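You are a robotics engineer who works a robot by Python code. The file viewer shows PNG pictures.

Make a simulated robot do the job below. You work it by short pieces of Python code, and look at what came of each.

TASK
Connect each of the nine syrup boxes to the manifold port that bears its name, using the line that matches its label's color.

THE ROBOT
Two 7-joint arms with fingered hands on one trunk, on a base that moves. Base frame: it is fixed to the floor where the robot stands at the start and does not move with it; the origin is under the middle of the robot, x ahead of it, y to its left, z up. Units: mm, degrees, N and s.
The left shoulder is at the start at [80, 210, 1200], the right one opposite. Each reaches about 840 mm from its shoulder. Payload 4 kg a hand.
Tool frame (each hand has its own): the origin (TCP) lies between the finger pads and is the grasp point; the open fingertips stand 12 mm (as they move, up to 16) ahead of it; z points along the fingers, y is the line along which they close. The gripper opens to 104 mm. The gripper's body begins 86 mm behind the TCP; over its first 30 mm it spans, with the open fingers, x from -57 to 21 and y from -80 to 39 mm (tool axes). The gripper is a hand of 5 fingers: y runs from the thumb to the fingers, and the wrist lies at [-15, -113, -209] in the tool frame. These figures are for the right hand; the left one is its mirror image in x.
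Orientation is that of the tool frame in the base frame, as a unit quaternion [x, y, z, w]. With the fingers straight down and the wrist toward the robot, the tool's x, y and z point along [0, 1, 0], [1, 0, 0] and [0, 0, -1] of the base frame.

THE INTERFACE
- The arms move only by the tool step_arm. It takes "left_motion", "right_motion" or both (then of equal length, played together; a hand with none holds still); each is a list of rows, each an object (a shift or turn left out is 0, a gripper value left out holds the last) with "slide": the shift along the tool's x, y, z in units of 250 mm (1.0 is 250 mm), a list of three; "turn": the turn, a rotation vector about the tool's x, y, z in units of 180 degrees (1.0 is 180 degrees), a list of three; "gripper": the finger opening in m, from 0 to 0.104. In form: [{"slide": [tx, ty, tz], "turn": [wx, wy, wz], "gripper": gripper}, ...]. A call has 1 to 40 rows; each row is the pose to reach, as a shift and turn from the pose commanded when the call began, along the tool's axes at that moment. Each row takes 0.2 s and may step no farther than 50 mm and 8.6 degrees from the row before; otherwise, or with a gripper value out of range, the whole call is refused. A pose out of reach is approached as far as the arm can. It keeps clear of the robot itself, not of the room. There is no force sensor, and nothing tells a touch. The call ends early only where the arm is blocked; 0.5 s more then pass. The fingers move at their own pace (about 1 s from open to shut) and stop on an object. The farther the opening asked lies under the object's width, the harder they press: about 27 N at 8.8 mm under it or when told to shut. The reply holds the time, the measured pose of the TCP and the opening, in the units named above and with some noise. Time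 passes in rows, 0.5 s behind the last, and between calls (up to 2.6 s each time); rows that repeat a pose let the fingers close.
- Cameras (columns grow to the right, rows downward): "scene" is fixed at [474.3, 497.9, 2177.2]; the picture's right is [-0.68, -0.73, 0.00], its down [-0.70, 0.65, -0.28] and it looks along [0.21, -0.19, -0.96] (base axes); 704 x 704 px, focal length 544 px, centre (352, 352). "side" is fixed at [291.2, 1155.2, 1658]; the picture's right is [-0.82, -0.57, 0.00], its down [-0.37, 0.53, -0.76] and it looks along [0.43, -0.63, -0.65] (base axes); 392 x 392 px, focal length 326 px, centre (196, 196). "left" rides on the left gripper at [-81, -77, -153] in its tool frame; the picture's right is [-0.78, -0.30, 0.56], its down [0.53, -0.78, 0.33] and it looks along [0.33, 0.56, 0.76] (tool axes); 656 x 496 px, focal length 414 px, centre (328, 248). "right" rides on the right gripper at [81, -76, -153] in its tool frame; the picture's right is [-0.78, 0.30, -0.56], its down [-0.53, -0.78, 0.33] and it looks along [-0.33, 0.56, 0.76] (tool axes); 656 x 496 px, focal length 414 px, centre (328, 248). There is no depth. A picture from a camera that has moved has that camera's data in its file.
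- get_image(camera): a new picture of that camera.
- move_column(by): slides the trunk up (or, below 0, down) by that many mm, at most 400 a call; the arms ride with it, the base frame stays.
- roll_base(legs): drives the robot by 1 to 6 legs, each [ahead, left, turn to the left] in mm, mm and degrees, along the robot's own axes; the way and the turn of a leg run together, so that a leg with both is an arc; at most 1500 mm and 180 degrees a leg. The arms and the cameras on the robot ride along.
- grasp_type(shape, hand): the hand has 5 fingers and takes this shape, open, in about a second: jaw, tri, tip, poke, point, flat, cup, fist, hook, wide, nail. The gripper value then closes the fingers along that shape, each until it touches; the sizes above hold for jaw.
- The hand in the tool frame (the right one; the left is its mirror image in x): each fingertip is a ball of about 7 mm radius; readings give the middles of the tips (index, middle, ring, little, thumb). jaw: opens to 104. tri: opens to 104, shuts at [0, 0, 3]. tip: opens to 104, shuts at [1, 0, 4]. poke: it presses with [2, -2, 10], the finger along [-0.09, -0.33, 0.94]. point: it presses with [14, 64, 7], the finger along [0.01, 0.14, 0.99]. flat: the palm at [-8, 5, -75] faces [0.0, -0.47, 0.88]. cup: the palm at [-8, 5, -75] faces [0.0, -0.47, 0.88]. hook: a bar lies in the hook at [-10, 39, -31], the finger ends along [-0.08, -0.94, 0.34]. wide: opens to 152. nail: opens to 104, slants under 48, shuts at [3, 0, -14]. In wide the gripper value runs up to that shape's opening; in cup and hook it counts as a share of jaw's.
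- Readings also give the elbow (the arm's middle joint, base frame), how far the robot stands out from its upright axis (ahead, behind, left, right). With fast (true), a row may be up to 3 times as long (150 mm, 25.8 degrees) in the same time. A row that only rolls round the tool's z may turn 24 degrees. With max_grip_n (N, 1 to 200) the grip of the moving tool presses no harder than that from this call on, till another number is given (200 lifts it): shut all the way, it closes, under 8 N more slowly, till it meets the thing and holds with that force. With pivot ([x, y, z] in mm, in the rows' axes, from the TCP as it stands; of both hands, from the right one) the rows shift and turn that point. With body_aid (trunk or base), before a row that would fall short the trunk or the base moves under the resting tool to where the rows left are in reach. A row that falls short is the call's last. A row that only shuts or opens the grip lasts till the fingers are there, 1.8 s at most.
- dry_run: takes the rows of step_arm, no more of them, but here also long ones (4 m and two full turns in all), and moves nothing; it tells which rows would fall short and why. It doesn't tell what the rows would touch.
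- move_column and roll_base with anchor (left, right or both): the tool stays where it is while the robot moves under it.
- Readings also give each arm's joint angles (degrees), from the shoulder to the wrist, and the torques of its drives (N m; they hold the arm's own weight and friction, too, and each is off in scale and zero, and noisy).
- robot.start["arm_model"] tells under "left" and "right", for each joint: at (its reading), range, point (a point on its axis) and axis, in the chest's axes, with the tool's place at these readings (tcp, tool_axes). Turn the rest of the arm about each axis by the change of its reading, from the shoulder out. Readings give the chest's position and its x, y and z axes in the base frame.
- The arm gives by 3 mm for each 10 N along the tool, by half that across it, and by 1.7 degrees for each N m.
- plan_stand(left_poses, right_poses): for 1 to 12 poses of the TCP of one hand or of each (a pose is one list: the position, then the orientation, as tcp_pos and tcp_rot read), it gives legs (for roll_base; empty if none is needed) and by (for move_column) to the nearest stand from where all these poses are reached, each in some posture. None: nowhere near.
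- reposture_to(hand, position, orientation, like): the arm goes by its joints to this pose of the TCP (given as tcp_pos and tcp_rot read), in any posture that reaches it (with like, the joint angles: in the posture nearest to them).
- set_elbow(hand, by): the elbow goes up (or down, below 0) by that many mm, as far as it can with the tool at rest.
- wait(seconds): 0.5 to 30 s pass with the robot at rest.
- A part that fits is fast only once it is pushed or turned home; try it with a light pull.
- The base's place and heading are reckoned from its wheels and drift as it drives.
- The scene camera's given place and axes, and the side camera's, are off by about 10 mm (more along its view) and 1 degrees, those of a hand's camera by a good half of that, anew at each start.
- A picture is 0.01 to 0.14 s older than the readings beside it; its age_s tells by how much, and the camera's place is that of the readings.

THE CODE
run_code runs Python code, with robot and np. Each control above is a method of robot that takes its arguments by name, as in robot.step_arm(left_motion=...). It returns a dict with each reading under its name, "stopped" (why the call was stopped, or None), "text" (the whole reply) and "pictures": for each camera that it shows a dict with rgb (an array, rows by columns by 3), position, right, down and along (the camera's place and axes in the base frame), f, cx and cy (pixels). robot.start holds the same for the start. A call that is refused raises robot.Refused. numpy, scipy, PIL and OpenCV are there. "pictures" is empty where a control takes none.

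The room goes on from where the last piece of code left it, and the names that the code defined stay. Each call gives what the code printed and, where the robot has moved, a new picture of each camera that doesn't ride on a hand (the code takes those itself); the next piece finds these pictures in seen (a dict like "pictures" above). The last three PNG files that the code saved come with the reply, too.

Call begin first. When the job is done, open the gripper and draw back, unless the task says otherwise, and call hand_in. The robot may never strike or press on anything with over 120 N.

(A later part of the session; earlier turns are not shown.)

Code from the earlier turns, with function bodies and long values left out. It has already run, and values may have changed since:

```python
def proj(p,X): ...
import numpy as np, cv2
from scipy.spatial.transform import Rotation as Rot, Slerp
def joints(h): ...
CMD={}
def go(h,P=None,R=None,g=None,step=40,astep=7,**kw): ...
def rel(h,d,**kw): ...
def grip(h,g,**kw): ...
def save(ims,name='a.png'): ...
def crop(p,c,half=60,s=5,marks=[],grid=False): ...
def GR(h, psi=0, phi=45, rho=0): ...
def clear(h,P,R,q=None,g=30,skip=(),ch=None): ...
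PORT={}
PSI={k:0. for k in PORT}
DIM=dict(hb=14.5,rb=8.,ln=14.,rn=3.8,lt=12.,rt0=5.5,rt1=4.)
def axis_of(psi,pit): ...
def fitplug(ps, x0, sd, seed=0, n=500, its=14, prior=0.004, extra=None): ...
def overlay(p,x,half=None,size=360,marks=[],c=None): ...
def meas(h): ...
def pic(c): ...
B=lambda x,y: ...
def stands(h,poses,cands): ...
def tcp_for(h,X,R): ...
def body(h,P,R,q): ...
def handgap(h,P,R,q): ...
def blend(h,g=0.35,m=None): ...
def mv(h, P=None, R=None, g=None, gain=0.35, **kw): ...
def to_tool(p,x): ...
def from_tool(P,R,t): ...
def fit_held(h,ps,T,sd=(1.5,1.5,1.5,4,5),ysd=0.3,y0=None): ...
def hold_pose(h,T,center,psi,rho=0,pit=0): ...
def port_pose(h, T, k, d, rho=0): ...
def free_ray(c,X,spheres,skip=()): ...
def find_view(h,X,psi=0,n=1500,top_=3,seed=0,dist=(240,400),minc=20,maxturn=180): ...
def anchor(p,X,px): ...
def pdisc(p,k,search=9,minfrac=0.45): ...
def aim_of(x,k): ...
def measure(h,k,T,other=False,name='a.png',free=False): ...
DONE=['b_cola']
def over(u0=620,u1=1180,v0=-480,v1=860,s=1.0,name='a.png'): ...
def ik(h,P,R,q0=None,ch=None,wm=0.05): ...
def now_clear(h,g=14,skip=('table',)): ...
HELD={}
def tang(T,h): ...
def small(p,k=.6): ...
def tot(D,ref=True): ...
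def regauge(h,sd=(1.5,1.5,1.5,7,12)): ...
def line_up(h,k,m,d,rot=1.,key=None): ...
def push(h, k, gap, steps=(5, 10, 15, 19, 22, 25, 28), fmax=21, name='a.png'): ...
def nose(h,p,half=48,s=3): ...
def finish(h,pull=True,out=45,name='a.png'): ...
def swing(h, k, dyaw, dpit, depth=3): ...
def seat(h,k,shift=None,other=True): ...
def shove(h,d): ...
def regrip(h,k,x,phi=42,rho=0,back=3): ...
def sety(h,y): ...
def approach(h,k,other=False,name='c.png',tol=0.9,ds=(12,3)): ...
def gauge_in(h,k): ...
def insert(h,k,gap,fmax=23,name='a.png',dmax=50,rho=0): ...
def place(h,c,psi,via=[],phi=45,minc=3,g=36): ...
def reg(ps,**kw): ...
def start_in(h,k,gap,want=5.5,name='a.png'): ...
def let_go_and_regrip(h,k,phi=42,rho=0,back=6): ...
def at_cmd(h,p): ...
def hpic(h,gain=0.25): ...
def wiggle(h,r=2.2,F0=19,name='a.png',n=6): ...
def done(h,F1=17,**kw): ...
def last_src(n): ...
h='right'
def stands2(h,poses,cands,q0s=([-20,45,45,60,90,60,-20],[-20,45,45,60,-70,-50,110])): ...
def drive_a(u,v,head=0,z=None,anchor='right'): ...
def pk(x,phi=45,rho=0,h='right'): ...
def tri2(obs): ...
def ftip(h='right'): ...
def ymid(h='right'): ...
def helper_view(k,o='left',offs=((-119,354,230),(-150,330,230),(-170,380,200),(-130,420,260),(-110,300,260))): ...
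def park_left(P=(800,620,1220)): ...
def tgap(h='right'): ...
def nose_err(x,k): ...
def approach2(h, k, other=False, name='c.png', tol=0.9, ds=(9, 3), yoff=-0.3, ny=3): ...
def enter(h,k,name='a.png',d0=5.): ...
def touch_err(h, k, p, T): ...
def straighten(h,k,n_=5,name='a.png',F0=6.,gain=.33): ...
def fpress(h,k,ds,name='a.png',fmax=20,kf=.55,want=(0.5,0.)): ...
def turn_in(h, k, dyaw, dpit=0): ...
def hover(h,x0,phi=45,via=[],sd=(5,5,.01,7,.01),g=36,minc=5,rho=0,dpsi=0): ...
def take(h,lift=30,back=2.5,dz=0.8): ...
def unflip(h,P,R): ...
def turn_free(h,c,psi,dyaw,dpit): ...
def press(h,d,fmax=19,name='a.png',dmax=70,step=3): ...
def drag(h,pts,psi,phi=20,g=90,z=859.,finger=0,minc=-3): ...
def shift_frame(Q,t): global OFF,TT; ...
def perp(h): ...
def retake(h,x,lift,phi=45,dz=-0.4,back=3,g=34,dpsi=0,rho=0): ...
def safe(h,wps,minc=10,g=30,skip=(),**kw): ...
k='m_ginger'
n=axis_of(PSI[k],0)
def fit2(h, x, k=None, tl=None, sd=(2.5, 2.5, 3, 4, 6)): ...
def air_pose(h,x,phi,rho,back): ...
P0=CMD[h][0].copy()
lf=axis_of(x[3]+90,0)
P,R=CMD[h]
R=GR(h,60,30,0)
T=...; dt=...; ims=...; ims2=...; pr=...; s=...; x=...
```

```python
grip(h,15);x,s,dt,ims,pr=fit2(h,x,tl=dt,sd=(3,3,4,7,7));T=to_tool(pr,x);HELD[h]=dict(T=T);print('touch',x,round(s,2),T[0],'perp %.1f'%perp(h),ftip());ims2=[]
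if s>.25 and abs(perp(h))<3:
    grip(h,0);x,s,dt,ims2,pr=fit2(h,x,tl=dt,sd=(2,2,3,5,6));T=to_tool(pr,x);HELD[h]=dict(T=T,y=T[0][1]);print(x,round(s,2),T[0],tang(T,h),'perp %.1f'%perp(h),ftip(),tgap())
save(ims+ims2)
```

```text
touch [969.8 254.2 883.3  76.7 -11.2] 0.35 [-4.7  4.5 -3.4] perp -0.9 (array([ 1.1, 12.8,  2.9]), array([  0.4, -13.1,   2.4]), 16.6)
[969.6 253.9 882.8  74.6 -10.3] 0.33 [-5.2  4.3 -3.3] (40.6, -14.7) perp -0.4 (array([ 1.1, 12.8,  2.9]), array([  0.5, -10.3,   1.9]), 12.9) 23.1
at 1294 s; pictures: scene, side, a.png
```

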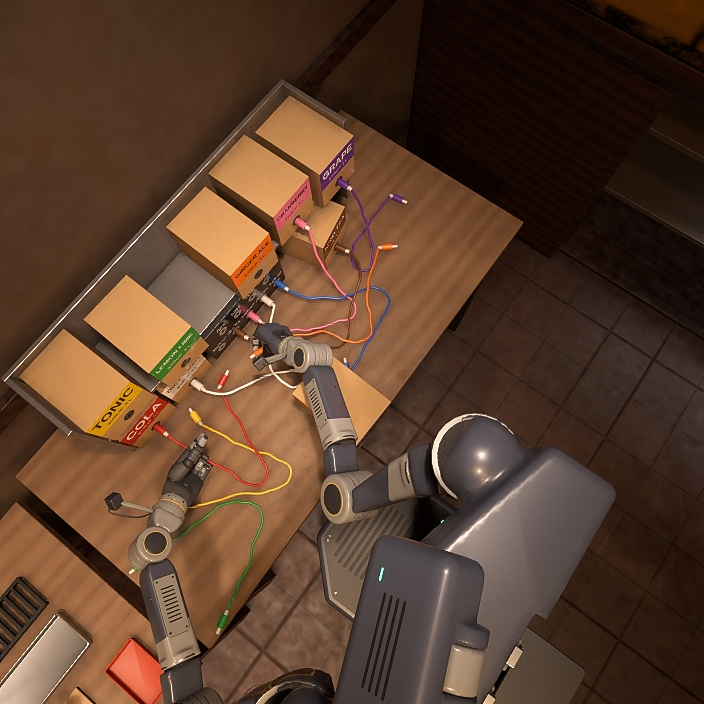

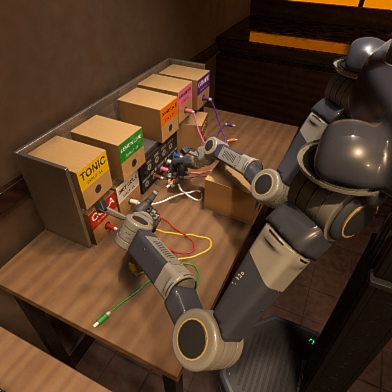

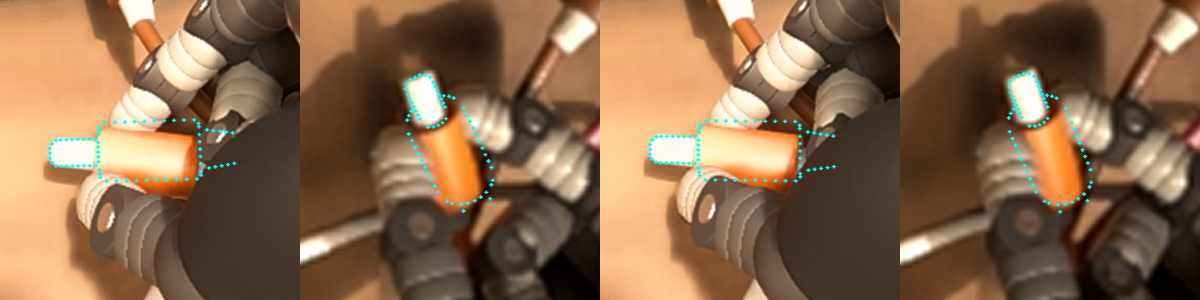

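```python
T=HELD[h]['T'];a=Rot.from_rotvec(np.radians(0)*np.array([0,0,1.])).as_matrix()@T[1]
HELD[h]['T']=(np.array([-5.,1.8,-2.5]),GR(h,0,40).T@axis_of(6,0));ims=[]
for P,R in [(np.array([962,290,905.]),GR(h,55,36,10)),(np.array([955,335,905.]),GR(h,38,38,12)),(np.array([975,320,895.]),GR(h,12,40,12))]:
    safe(h,[(P,R)],g=14,step=10,astep=4,minc=5);blend(h,.5);im,p=regauge(h);ims.append(im);print(tgap(),'perp %.1f'%perp(h),ymid())
    if tgap()<20: break
save(ims+[small(p)])
```

```text
check right clear (23.4, 'sour', 16, array([965.5, 275.7, 893.8])) margin 61 ikerr 0.0 qend [-44.2  38.6  83.7  77.5  -5.8 -54.4   6.4]
gauge T [-5.2  2.1 -3.7] (38.3, -10.2) score 0.26 w 13.0 x [959.1 284.7 905.1  65.6  -0.3]
23.1 perp -1.1 1.25
check right clear (8.6, 'sour', 15, array([955., 335., 905.])) margin 46 ikerr 0.0 qend [-60.7  48.   99.1  80.6 -25.6 -39.3  28.8]
gauge T [-5.3  2.2 -3.4] (38.4, -10.4) score 0.27 w 12.9 x [952.1 328.1 905.4  48.3   1.8]
24.0 perp -1.1 0.8000000000000007
check right clear (9.7, 'sour', 15, array([962.2, 329.1, 902.6])) margin 36 ikerr 0.0 qend [-59.6  55.8 103.7  70.4 -76.7 -25.9  88.5]
gauge T [-5.6  2.5 -3.7] (39.0, -11.5) score 0.26 w 11.9 x [968.9 315.4 892.5  23.1   3.4]
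23.700000000000003 perp -1.1 0.9500000000000002
at 1301 s; pictures: scene, side, a.png
```

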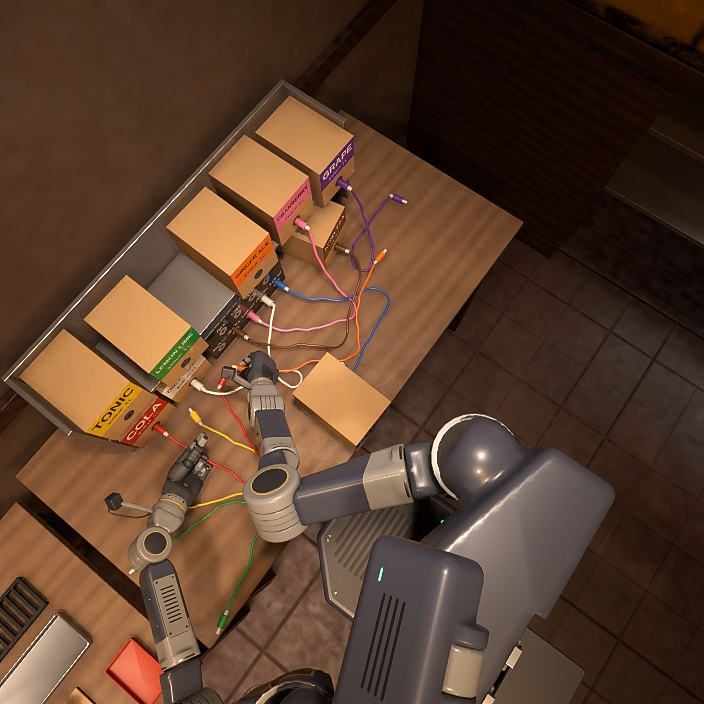

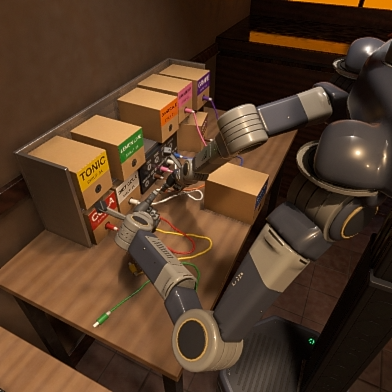

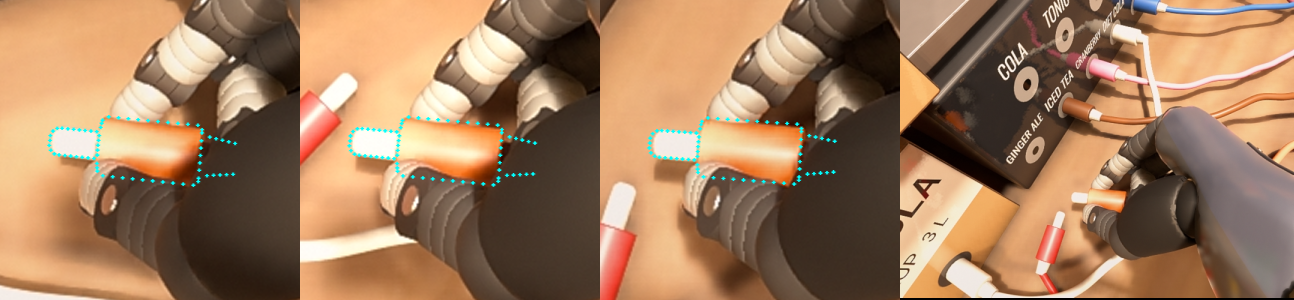

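```python
T=HELD[h]['T']
for rho in (14,22):
  for d in (18,0,-9):
    P,R=port_pose(h,T,k,d,rho);print(rho,d,clear(h,P,R,ik(h,P,R)[0],g=14,skip=('table',)))
P,R=port_pose(h,T,k,20,20);safe(h,[(P,R)],g=14,step=8,astep=4,minc=6);blend(h,.6)
print(tgap(),joints(h),handgap(h,*CMD[h],joints(h)))
e=approach2(h,k,other=True,ds=(11,3),yoff=1.2)
```

```text
14 18 (14.5, 'lemon', 18)
14 0 (-3.5, 'lemon', 18)
14 -9 (-12.5, 'lemon', 18)
22 18 (15.1, 'lemon', 18)
22 0 (-2.0, 'lemon', 18)
22 -9 (-9.6, 'lemon', 18)
check right clear (15.9, 'table', 1, array([1008.4,  301.9,  885.4])) margin 0 ikerr 0.1 qend [-34.7  78.4 137.4  50.1  12.8  29.1 -26.6]
23.700000000000003 [-31.3  82.3 147.7  51.9  -8.3  28.1 -15.3] 54.21136221213324
own: shift [-1.1 -1.8 -0.1] tip-port [-22.3  -2.5   0.6] yaw 0.0 pitch -0.3 score 0.26 T [-5.9  2.4 -4.8] frac 0.99
two: shift [-2.2  0.1 -1.3] tip-port [-21.4  -3.   -2. ] yaw 0.3 pitch -0.1 score 0.26 T [-6.5  3.6 -2.3]
own: shift [-0.2 -1.4  0.1] tip-port [-10.6   1.4  -0.8] yaw -1.0 pitch -7.3 score 0.28 T [-5.6  2.2 -4.2] frac 0.91
two: shift [-2.2  0.2 -1.5] tip-port [-10.    1.2  -1.2] yaw -0.9 pitch -3.0 score 0.27 T [-6.6  3.2 -2.1]
   nose [-10.    1.2  -1. ] gap 23.7 (45.6, -7.8)
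Traceback (most recent call last):
  File "code231", line 7, in <module>
    e=approach2(h,k,other=True,ds=(11,3),yoff=1.2)
RuntimeError: port not seen
at 1307 s; pictures: scene, side, c.png
```

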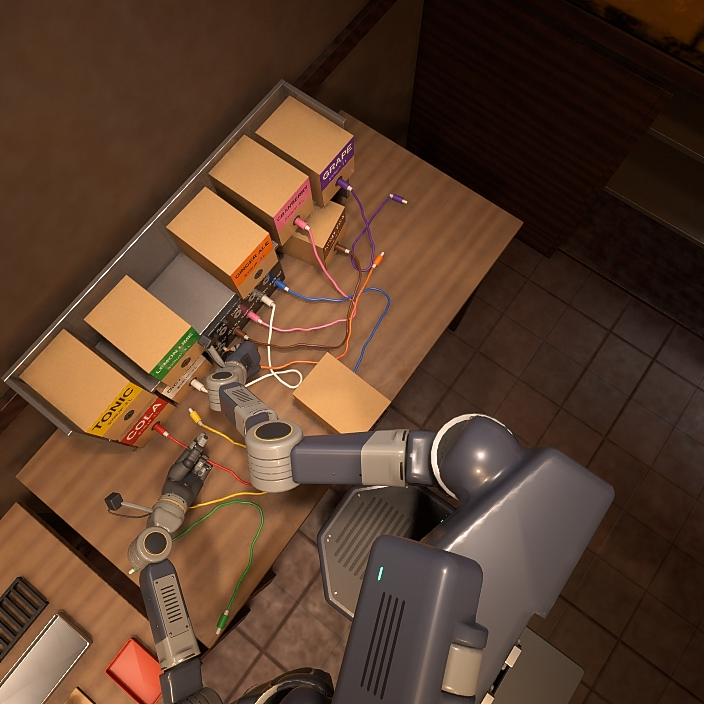

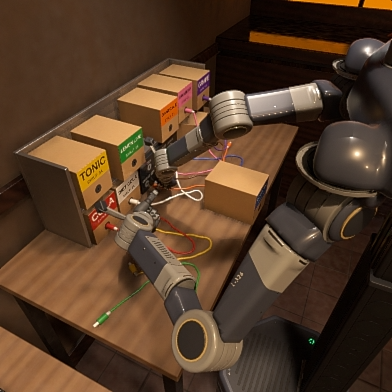

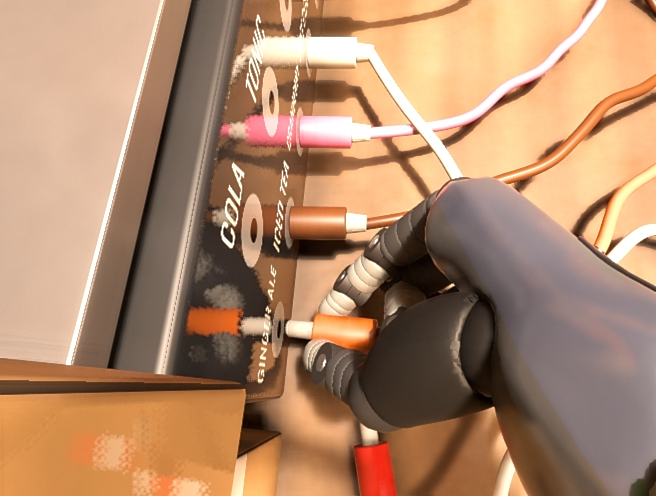

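```python
print(now_clear(h));go(h,CMD[h][0]-n*9,step=6)
turn_free(h,meas(h)[0],PSI[k],1,7)
P,R=CMD[h]
for d in (0,12,21): print(d,clear(h,P+n*d,R,joints(h),g=14,skip=('table',)))
print(joints(h),tgap())
e=approach2(h,k,other=True,ds=(8,3),yoff=1.8)
```

```text
(-0.9, 'lemon', 18)
check right clear (18.5, 'table', 1, array([1016.5,  304.2,  888.8])) margin 16 ikerr 0.0 qend [-39.3  74.7 131.4  53.   16.7  22.3 -20.9]
0 (19.4, 'rack', 0)
12 (7.4, 'rack', 0)
21 (-1.6, 'rack', 0)
[-38.9  75.8 133.5  53.5  11.5  22.1 -17.6] 23.700000000000003
own: shift [-0.1 -2.   0.2] tip-port [-12.1   0.1   2.3] yaw -0.4 pitch 1.0 score 0.31 T [-6.1  2.8 -3.1] frac 0.99
two: shift [-2.3  0.  -1.2] tip-port [-12.1   0.2   3.5] yaw -0.2 pitch 3.4 score 0.27 T [-6.   2.8 -3.1]
own: shift [-0.4 -1.6  0.1] tip-port [-7.7  0.5 -0.6] yaw -0.3 pitch 2.9 score 0.34 T [-6.1  2.9 -2.8] frac 1.00
two: shift [-2.4  0.1 -1.4] tip-port [-7.8  0.5  0.2] yaw -0.1 pitch 5.3 score 0.30 T [-6.4  3.1 -2.5]
   nose [-7.8  0.5 -0.1] gap 23.7 (42.5, -8.9)
own: shift [-0.6 -1.8  0. ] tip-port [-3.8  0.6 -1. ] yaw -0.1 pitch 2.1 score 0.32 T [-6.5  2.8 -2.9] frac 0.92
two: shift [-2.3  0.1 -1.3] tip-port [-3.8  0.6 -0.2] yaw -0.2 pitch 3.7 score 0.28 T [-6.5  2.8 -2.8]
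   nose [-3.8  0.6 -0.4] gap 23.7 (43.3, -8.7)
clear (10.6, 'rack', 0)
at 1313 s; pictures: scene, side, c.png
```

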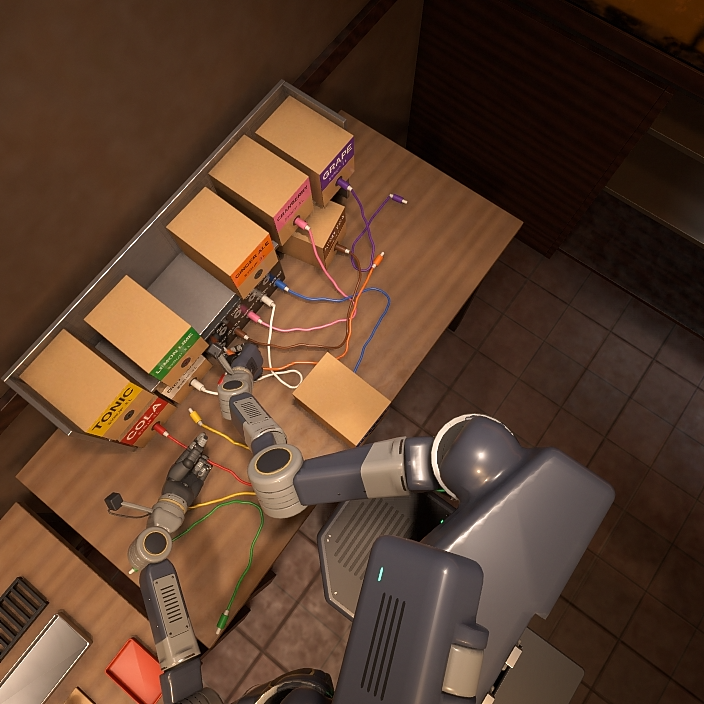

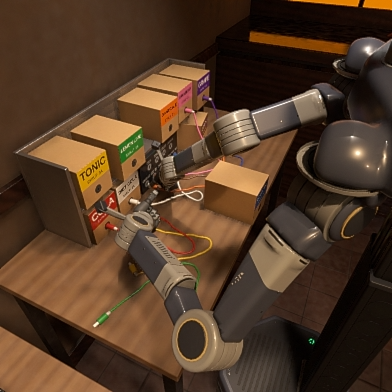

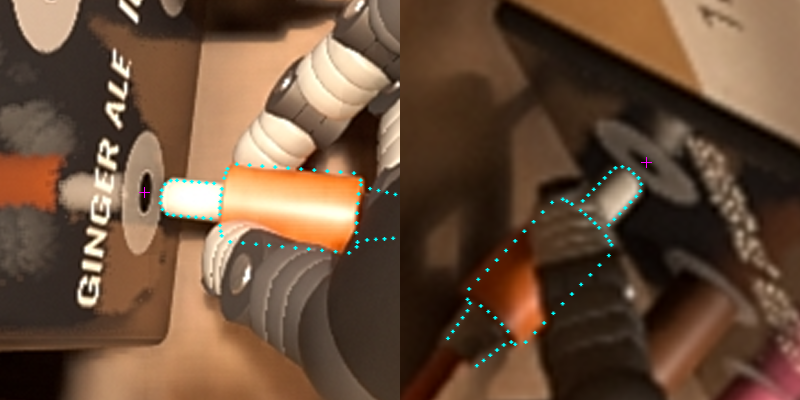

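```python
dep,F=start_in(h,k,-e[0],want=7);print(dep,F,tgap(),now_clear(h))
```

```text
cmd 3 adv 2.7 F [ 1.6  0.5 -0.5]
      depth 0.9 (off 1.4 px) yaw -0.9 pitch -2.3 s 0.29 T [-7.2  3.  -3.2]
cmd 5.5 adv 5.0 F [ 3.2  0.2 -1. ]
      depth 2.4 (off 1.1 px) yaw -1.2 pitch -4.7 s 0.26 T [-7.3  3.  -3.5]
cmd 8 adv 5.3 F [ 6.3 -0.2 -2.4]
      depth 1.1 (off 0.6 px) yaw -2.0 pitch -10.6 s 0.26 T [-7.8  3.  -4.2]
cmd 10 adv 7.1 F [ 4.   0.6 -1.1]
      depth 3.9 (off 0.9 px) yaw -0.8 pitch -9.4 s 0.26 T [-7.5  2.9 -4.5]
cmd 12 adv 8.8 F [ 9.  -0.3 -5. ]
      depth 6.4 (off 0.4 px) yaw -0.4 pitch -5.4 s 0.26 T [-7.3  3.  -4.2]
6.399999999999999 [ 9.  -0.3 -5. ] 23.6 (-5.1, 'rack', 0)
at 1315 s; pictures: scene, side, a.png
```

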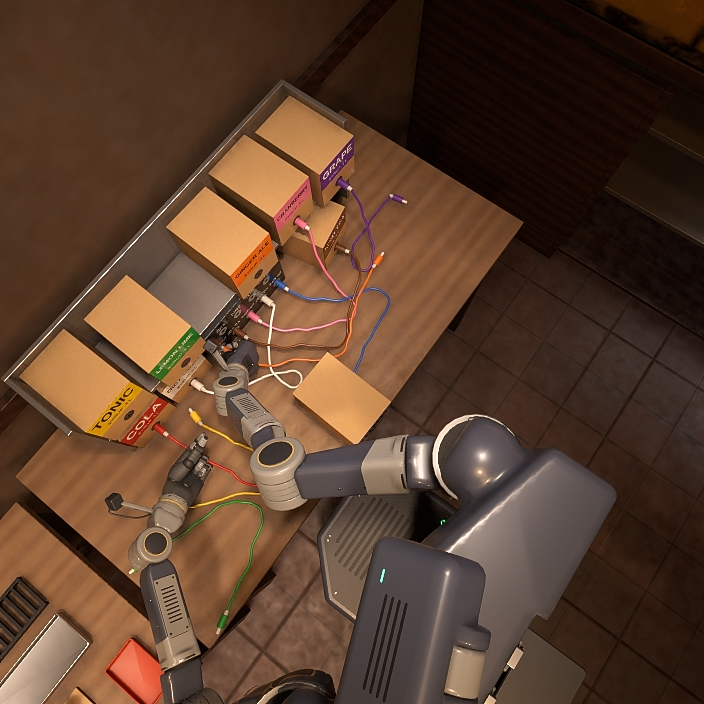

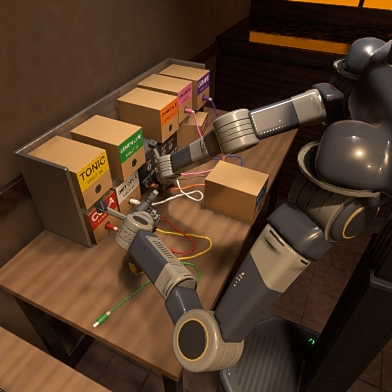

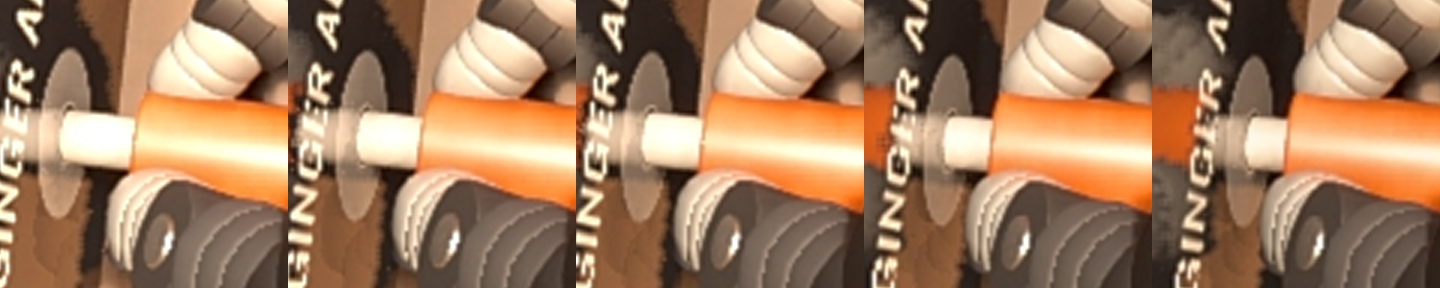

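```python
H=HELD[h];H['bias']=H['bias']+[0,0,2.0];H['P0']=H['Pb']+H['bias'];F=shove(h,13.5);dep,yw,pt,im=gauge_in(h,k);save([im],'b.png')
d0=let_go_and_regrip(h,k,phi=43,rho=14,back=3.5);print(d0,tgap(),ftip(),joints(h))
H=HELD[h];H['T']=(np.array([H['T'][0][0],ymid()-.3,H['T'][0][2]]),H['T'][1]);F=shove(h,d0);dep,yw,pt,im=gauge_in(h,k);save([im],'a.png')
```

```text
cmd 13.5 adv 9.8 F [10.7 -0.2 -4.3]
      depth 6.9 (off 0.6 px) yaw 1.0 pitch -5.9 s 0.27 T [-7.8  3.2 -4.4]
cmd 9.103741267110362 adv 9.3 F [-2.3  1.4  0.5]
free (array([ 6.8, -0.2, -0.4]), np.float64(2.1960956930896804), np.float64(-3.4105321183881565)) 0.3
clear (11.2, 'rack', 0)
w 7.4 [1.1, 10.9, 3.8] [0.5, -12.1, 2.1] F [-1.   1.6  0.5]
6.816242973677408 23.0 (array([ 1.1, 10.9,  3.8]), array([  0.5, -12.1,   2.1]), 7.4) [-40.2  72.9 129.9  54.    9.1  18.1 -20.7]
cmd 6.816242973677408 adv 6.7 F [-1.7  1.3 -0.1]
      depth 6.6 (off 1.0 px) yaw 1.2 pitch -3.9 s 0.25 T [ 3.6 -0.9  5.5]
at 1325 s; pictures: scene, side, b.png, c.png, a.png
```

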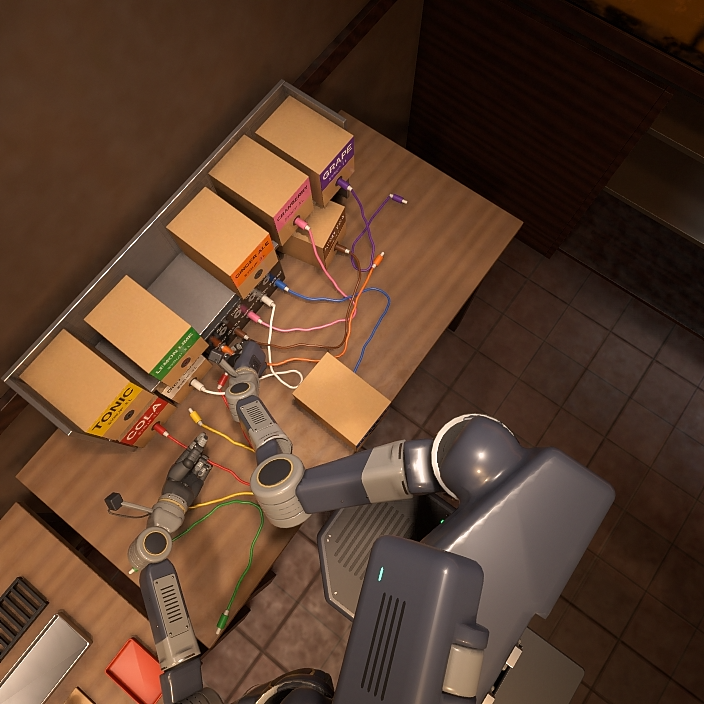

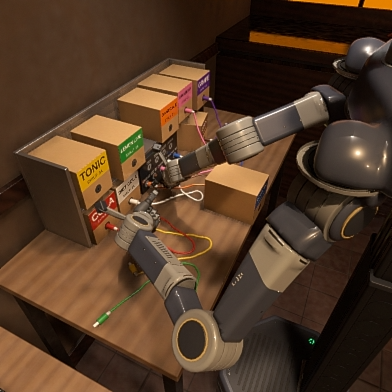

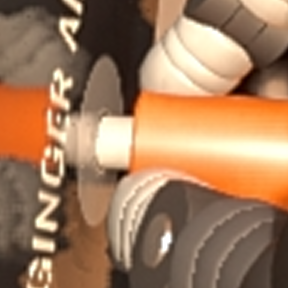

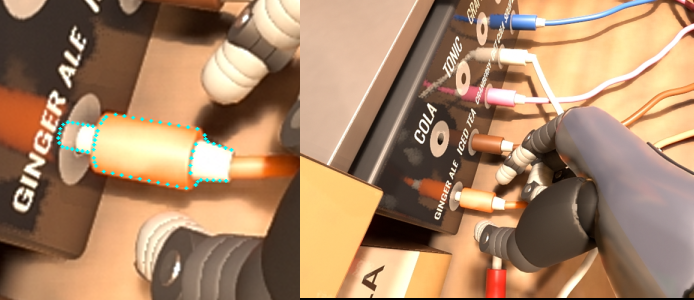

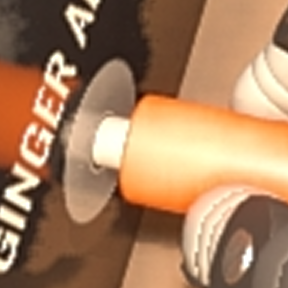

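```python
turn_in(h,k,-2);home=press(h,d0+3,fmax=19)
if home: done(h,name='b.png')
print(DONE)
```

```text
cmd 9.8 adv 8.5 F [ 2.9  0.4 -0.1]
      depth 6.6 (off 1.0 px) yaw 0.1 pitch -7.2 s 0.27 T [ 3.4 -1.   5.9]
cmd 12.8 adv 7.7 F [ 9.4 -0.5 -2.6]
      depth 6.4 (off 1.3 px) yaw 1.4 pitch -8.4 s 0.26 T [ 2.6 -1.   5.3]
cmd 15.8 adv 9.2 F [12.5  0.3 -3.1]
      depth 6.4 (off 1.0 px) yaw 1.9 pitch -8.6 s 0.26 T [ 2.1 -0.9  4.7]
cmd 18.8 adv 9.4 F [15.9  0.6 -1.4]
      depth 6.4 (off 1.0 px) yaw 1.9 pitch -9.4 s 0.25 T [ 1.8 -0.9  4.5]
cmd 21.8 adv 12.1 F [19.   0.7 -3. ]
      depth 8.6 (off 0.9 px) yaw 4.0 pitch -1.2 s 0.27 T [ 1.1 -0.9  3.3]
   turned -3.0 clear (-2.5, 'rack', 0)
cmd 22.8 adv 13.3 F [19.9  1.3 -4.5]
      depth 8.1 (off 1.6 px) yaw 3.8 pitch -0.2 s 0.29 T [ 0.4 -0.5  1.7]
NOT home bias [ 0.   2.2 -0.4] gap 22.7
['b_cola', 'm_cran', 'b_cran', 'b_diet', 'm_diet', 'm_sour', 'b_tea', 'm_tea', 'b_grape']
at 1329 s; pictures: scene, side, a.png
```

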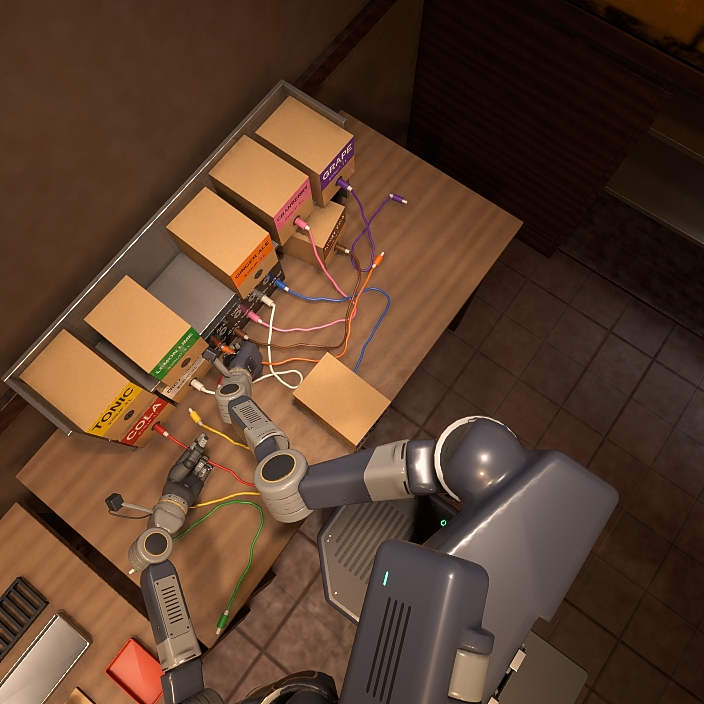

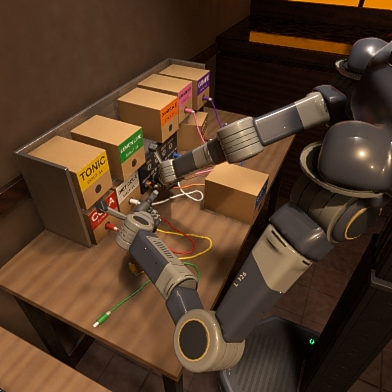

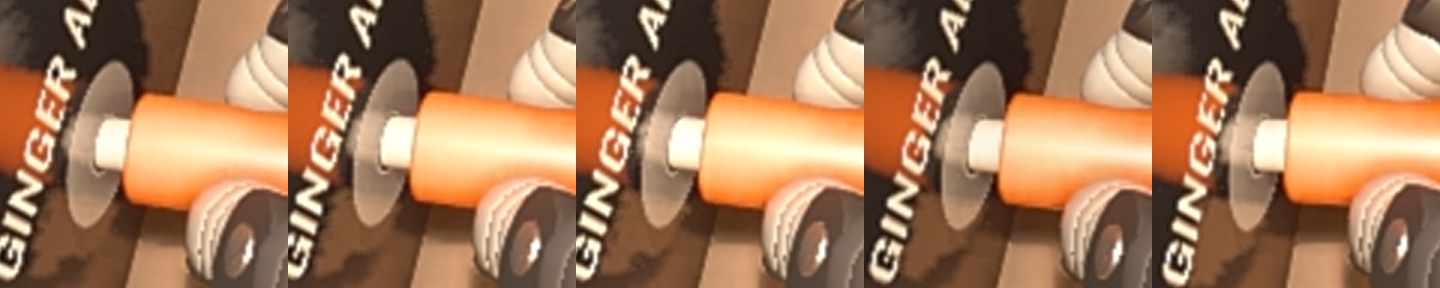

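```python
lib='''
def gauge2(h,k,name=None):
    # two cameras, the nose held to the port's axis
    H=HELD[h];n=axis_of(PSI[k],0);o='left' if h=='right' else 'right';pr=pic(h);pl=pic(o);dr=pdisc(pr,k,search=7,minfrac=.25);dl=pdisc(pl,k,search=7,minfrac=.25)
    if dr is None: print('own: port not seen');return None
    qr=anchor(pr,PORT[k],dr['px'])[0];H.setdefault('tl',H['m'].get('tl') if 'm' in H else None)
    if dl is not None: ql,tl=anchor(pl,PORT[k],dl['px']);TL[0]=tl
    else: ql=dict(pl);ql['position']=pl['position']+TL[0]
    def ex(X,A):
        t=(PORT[k]+n*2-X[:,:3])@n/(A@n);M=X[:,:3]+A*t[:,None]-PORT[k]-n*2;return 0.004*(np.linalg.norm(M,axis=1)/.45)**2
    c=PORT[k]-n*(DIM['hb']+DIM['ln']-H['dep']);x,s=fitplug([qr,ql],np.r_[c,PSI[k],0],(2,2,2.5,5,7),extra=ex);e=aim_of(x,k)
    print('gauge2 depth %.1f yaw %.1f pitch %.1f s %.2f'%(e[0][0],e[1],e[2],s),'left port',dl is not None)
    if name: save([overlay(qr,x,size=400),overlay(ql,x,size=400),crop(ql,proj(ql,x[:3]),30,7)],name)
    return e[0][0],e[1],e[2]
TL=[np.array([-2.3,0.1,-1.3])]
'''
exec(lib);open('/workdir/runs/start0/lib.py','a').write(lib)
H=HELD[h];H['P0']=H['Pb']+H['bias']*.3;F=shove(h,H['d']-8.5);dep,yw,pt,im=gauge_in(h,k);print(gauge2(h,k,'a.png'),tgap())
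```

```text
cmd 14.3 adv 11.1 F [ 5.1  3.3 -0.3]
      depth 8.4 (off 0.6 px) yaw 4.2 pitch 1.6 s 0.30 T [ 1.1 -0.9  2.3]
gauge2 depth 8.4 yaw 4.0 pitch 2.9 s 0.26 left port True
(np.float64(8.421032593102662), np.float64(4.013231399226938), np.float64(2.9433785845907763)) 21.5
at 1329 s; pictures: scene, side, a.png
```

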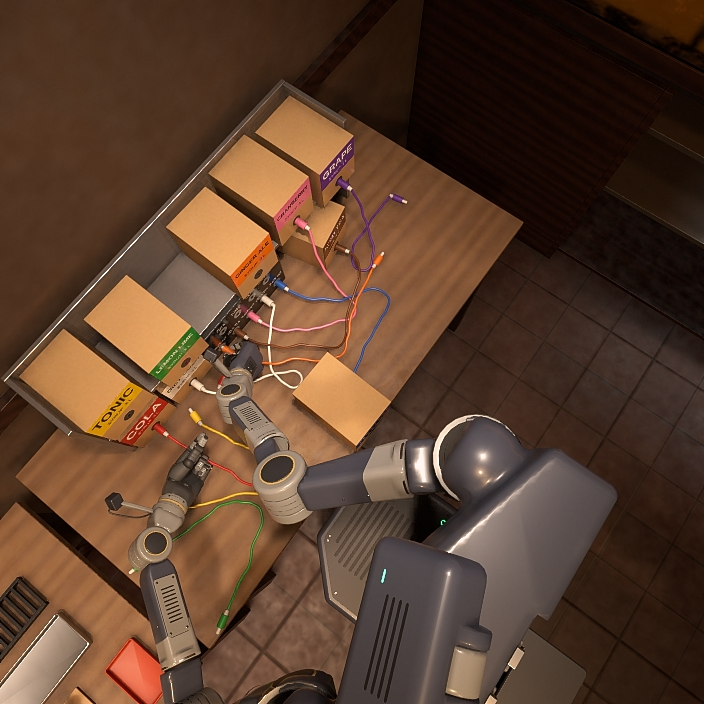

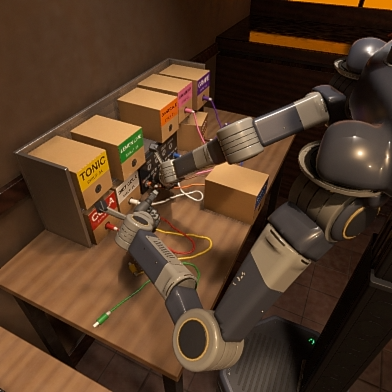

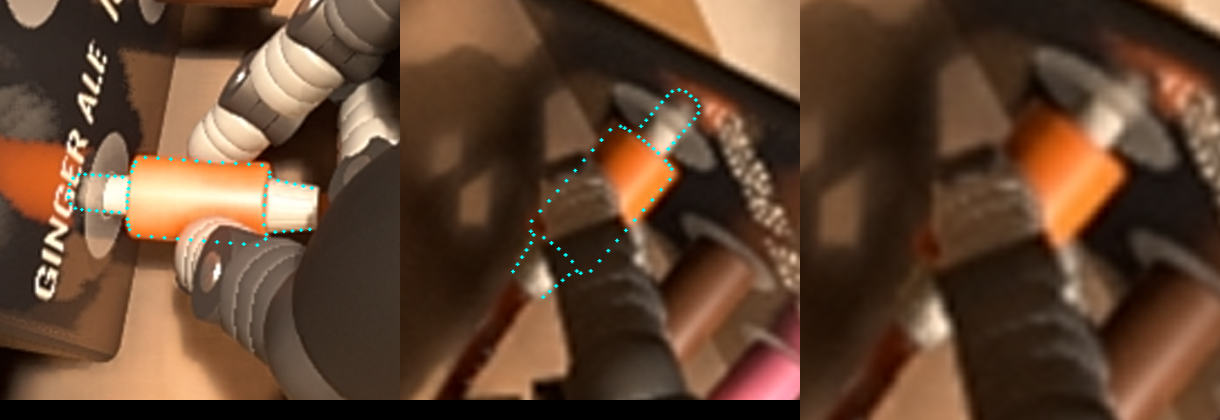

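```python
lib='''
def align_in(h,k,n_=3,F0=4.):
    H=HELD[h]
    for i in range(n_):
        g=gauge2(h,k)
        if g is None: return
        dep,yw,pt=g
        if abs(yw+.5)<1.5 and abs(pt)<2.5: return g
        turn_in(h,k,float(np.clip(-(yw+.5),-4,4)),float(np.clip(-pt*.8,-4,4)));H['P0']=H['Pb']+H['bias'];shove(h,round(H['d']+np.clip((F0-H['F'][0])/2.3,-1,2),1))
    return gauge2(h,k)
def reseat(h,k,phi=43,rho=8,back=4):
    d0=let_go_and_regrip(h,k,phi=phi,rho=rho,back=back);H=HELD[h];H['T']=(np.array([H['T'][0][0],ymid(h)-.3,H['T'][0][2]]),H['T'][1]);F=shove(h,round(d0+1,1));gauge_in(h,k);print('gap %.1f'%tgap(h));return d0
'''
exec(lib);open('/workdir/runs/start0/lib.py','a').write(lib)
d0=reseat(h,k);align_in(h,k);home=press(h,HELD[h]['d']+3,fmax=19)
if home: done(h,name='b.png')
print(DONE)
```

```text
cmd 12.430516230492627 adv 10.6 F [0.1 4.  1.2]
free (array([ 7. , -0.2, -0.4]), np.float64(2.3812322916462665), np.float64(-3.4909361790939877)) 0.26
clear (11.3, 'rack', 0)
w 14.0 [0.4, 12.9, 3.6] [0.3, -12.1, 2.4] F [ 0.9  0.2 -1.9]
cmd 8.0 adv 7.2 F [ 1.6 -0.1  0.4]
      depth 6.4 (off 1.5 px) yaw 1.6 pitch -5.6 s 0.25 T [ 3.9 -0.3  4.8]
gap 23.8
gauge2 depth 8.7 yaw 4.2 pitch 2.0 s 0.23 left port True
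cmd 9.1 adv 7.3 F [1.7 1.3 1.9]
gauge2 depth 8.8 yaw 1.8 pitch -0.9 s 0.24 left port True
cmd 10.1 adv 8.6 F [ 5.1  1.7 -0.3]
gauge2 depth 8.8 yaw 1.2 pitch 2.1 s 0.25 left port True
cmd 9.6 adv 8.8 F [1.2 3.6 2.7]
own: port not seen
cmd 12.6 adv 10.7 F [ 6.7  2.5 -0.8]
      depth 8.4 (off 1.0 px) yaw -1.3 pitch -4.2 s 0.29 T [ 3.3 -0.4  4.8]
cmd 15.6 adv 10.4 F [ 9.2  3.1 -0.4]
      depth 8.9 (off 2.4 px) yaw -0.7 pitch -4.1 s 0.28 T [ 2.5 -0.1  4.5]
cmd 18.6 adv 13.2 F [12.8  3.5 -1.4]
      depth 9.6 (off 1.6 px) yaw 1.2 pitch -4.3 s 0.26 T [ 1.9 -0.2  4.2]
cmd 21.6 adv 15.4 F [13.5  3.3 -2.8]
      depth 14.1 (off 0.1 px) yaw 2.3 pitch -3.6 s 0.23 T [ 1.9 -0.5  4.4]
HOME bias [ 0.   1.  -0.4] gap 23.0
cmd 23.1 adv 15.6 F [14.1  2.7 -0.9]
      depth 14.4 (off 0.1 px) yaw 2.4 pitch -3.1 s 0.24 T [ 2.1 -0.5  4.3]
eased [1.7 3.1 2.1] adv 14.4
pull [-3.   4.4  2.7] adv 14.3
['b_cola', 'm_cran', 'b_cran', 'b_diet', 'm_diet', 'm_sour', 'b_tea', 'm_tea', 'b_grape', 'm_ginger']
at 1348 s; pictures: scene, side, c.png, a.png, b.png
```

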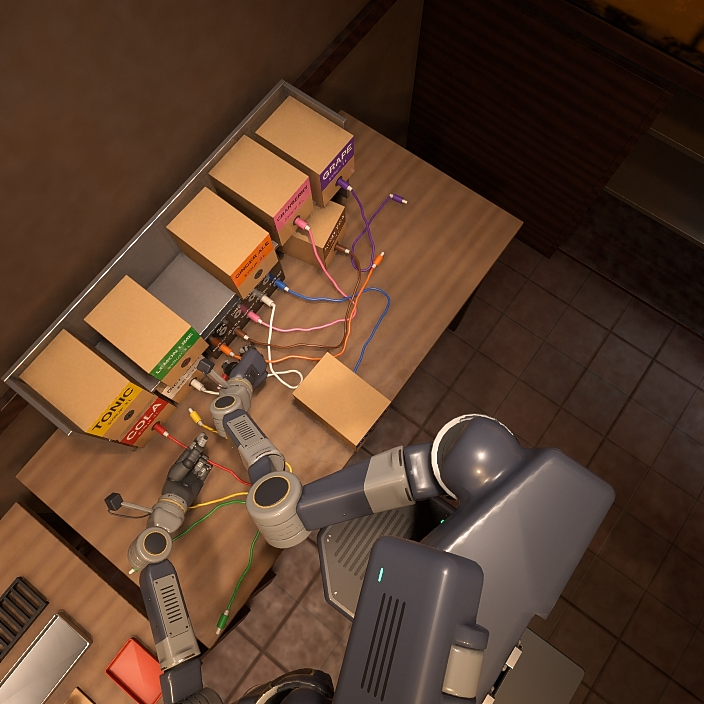

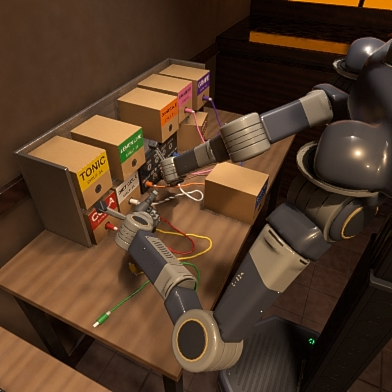

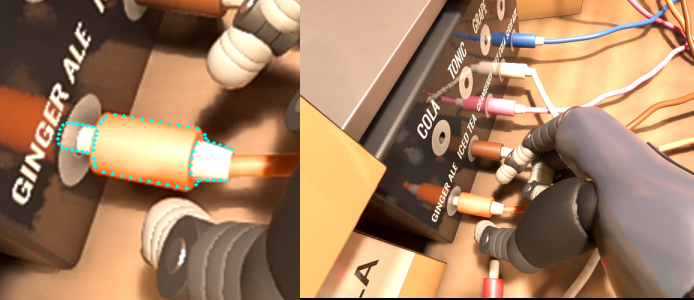

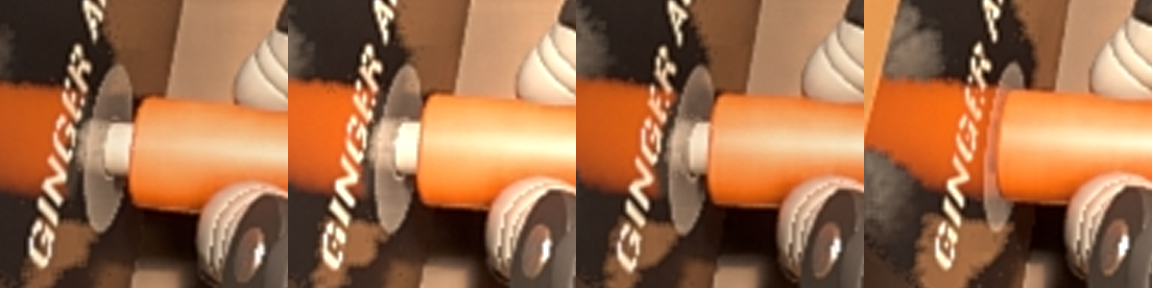

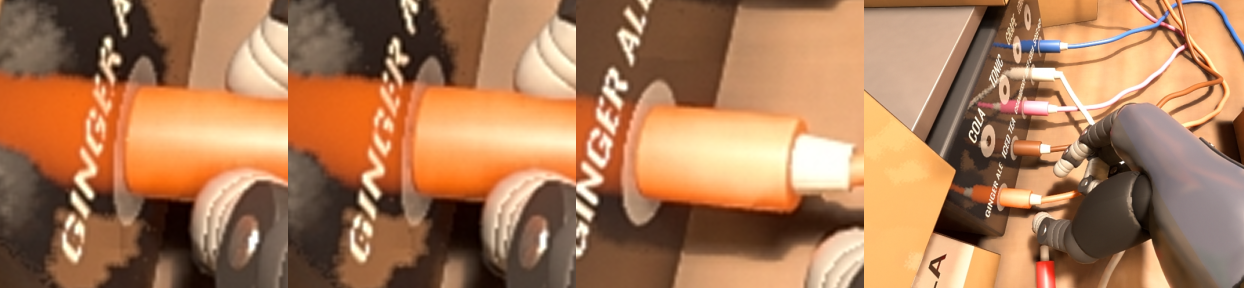

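```python
import inspect
txt=open('/workdir/runs/start0/lib.py').read()
print(len(txt))
import re
# print last definition of each function
defs={}
lines=txt.split('\n')
i=0
while i<len(lines):
    m=re.match(r'def (\w+)\(',lines[i])
    if m:
        j=i+1
        while j<len(lines) and (lines[j].startswith(' ') or lines[j]==''): j+=1
        defs[m.group(1)]='\n'.join(lines[i:j]).rstrip()
        i=j
    else: i+=1
print(list(defs.keys()))
print(sum(len(v) for v in defs.values()))
```

```text
64453
['Rq', 'rv', 'Rz', 'Ry', 'Rx', 'ang', 'fk_chest', 'chest', 'fk', 'meas', 'joints', 'conv', 'orth', 'pic', 'sync', 'path_rows', 'enc', 'play', 'go', 'gop', 'rel', 'grip', 'err', 'show', 'repost', 'dry', 'ik', 'save', 'crop', 'ortho', 'top', 'front', 'GR', 'campose', 'look', 'hand_spheres', 'sdist', 'clear', 'check', 'safe', 'disc', 'corr', 'axis_of', 'contour', 'samp', 'feat', 'pscore', 'fitplug', 'overlay', 'fine', 'tq', 'jac', 'force', 'xf', 'discs', 'register', 'drive', 'blend', 'mv', 'hpic', 'to_tool', 'from_tool', 'hold_pose', 'port_pose', 'free_ray', 'find_view', 'anchor', 'pdisc', 'aim_of', 'measure', 'now_clear', 'tang', 'hover', 'take', 'regauge', 'small', 'line_up', 'push', 'nose', 'finish', 'swing', 'seat', 'shove', 'regrip', 'sety', 'approach', 'gauge_in', 'insert', 'press', 'done', 'place', 'start_in', 'let_go_and_regrip', 'at_cmd', 'wiggle', 'drive_a', 'ftip', 'ymid', 'helper_view', 'park_left', 'tgap', 'nose_err', 'approach2', 'enter', 'touch_err', 'straighten', 'fpress', 'turn_in', 'unflip', 'turn_free', 'drag', 'shift_frame', 'perp', 'retake', 'fit2', 'air_pose', 'gauge2', 'align_in', 'reseat']
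44586
at 1348 s; pictures: none, as the robot has not moved
```

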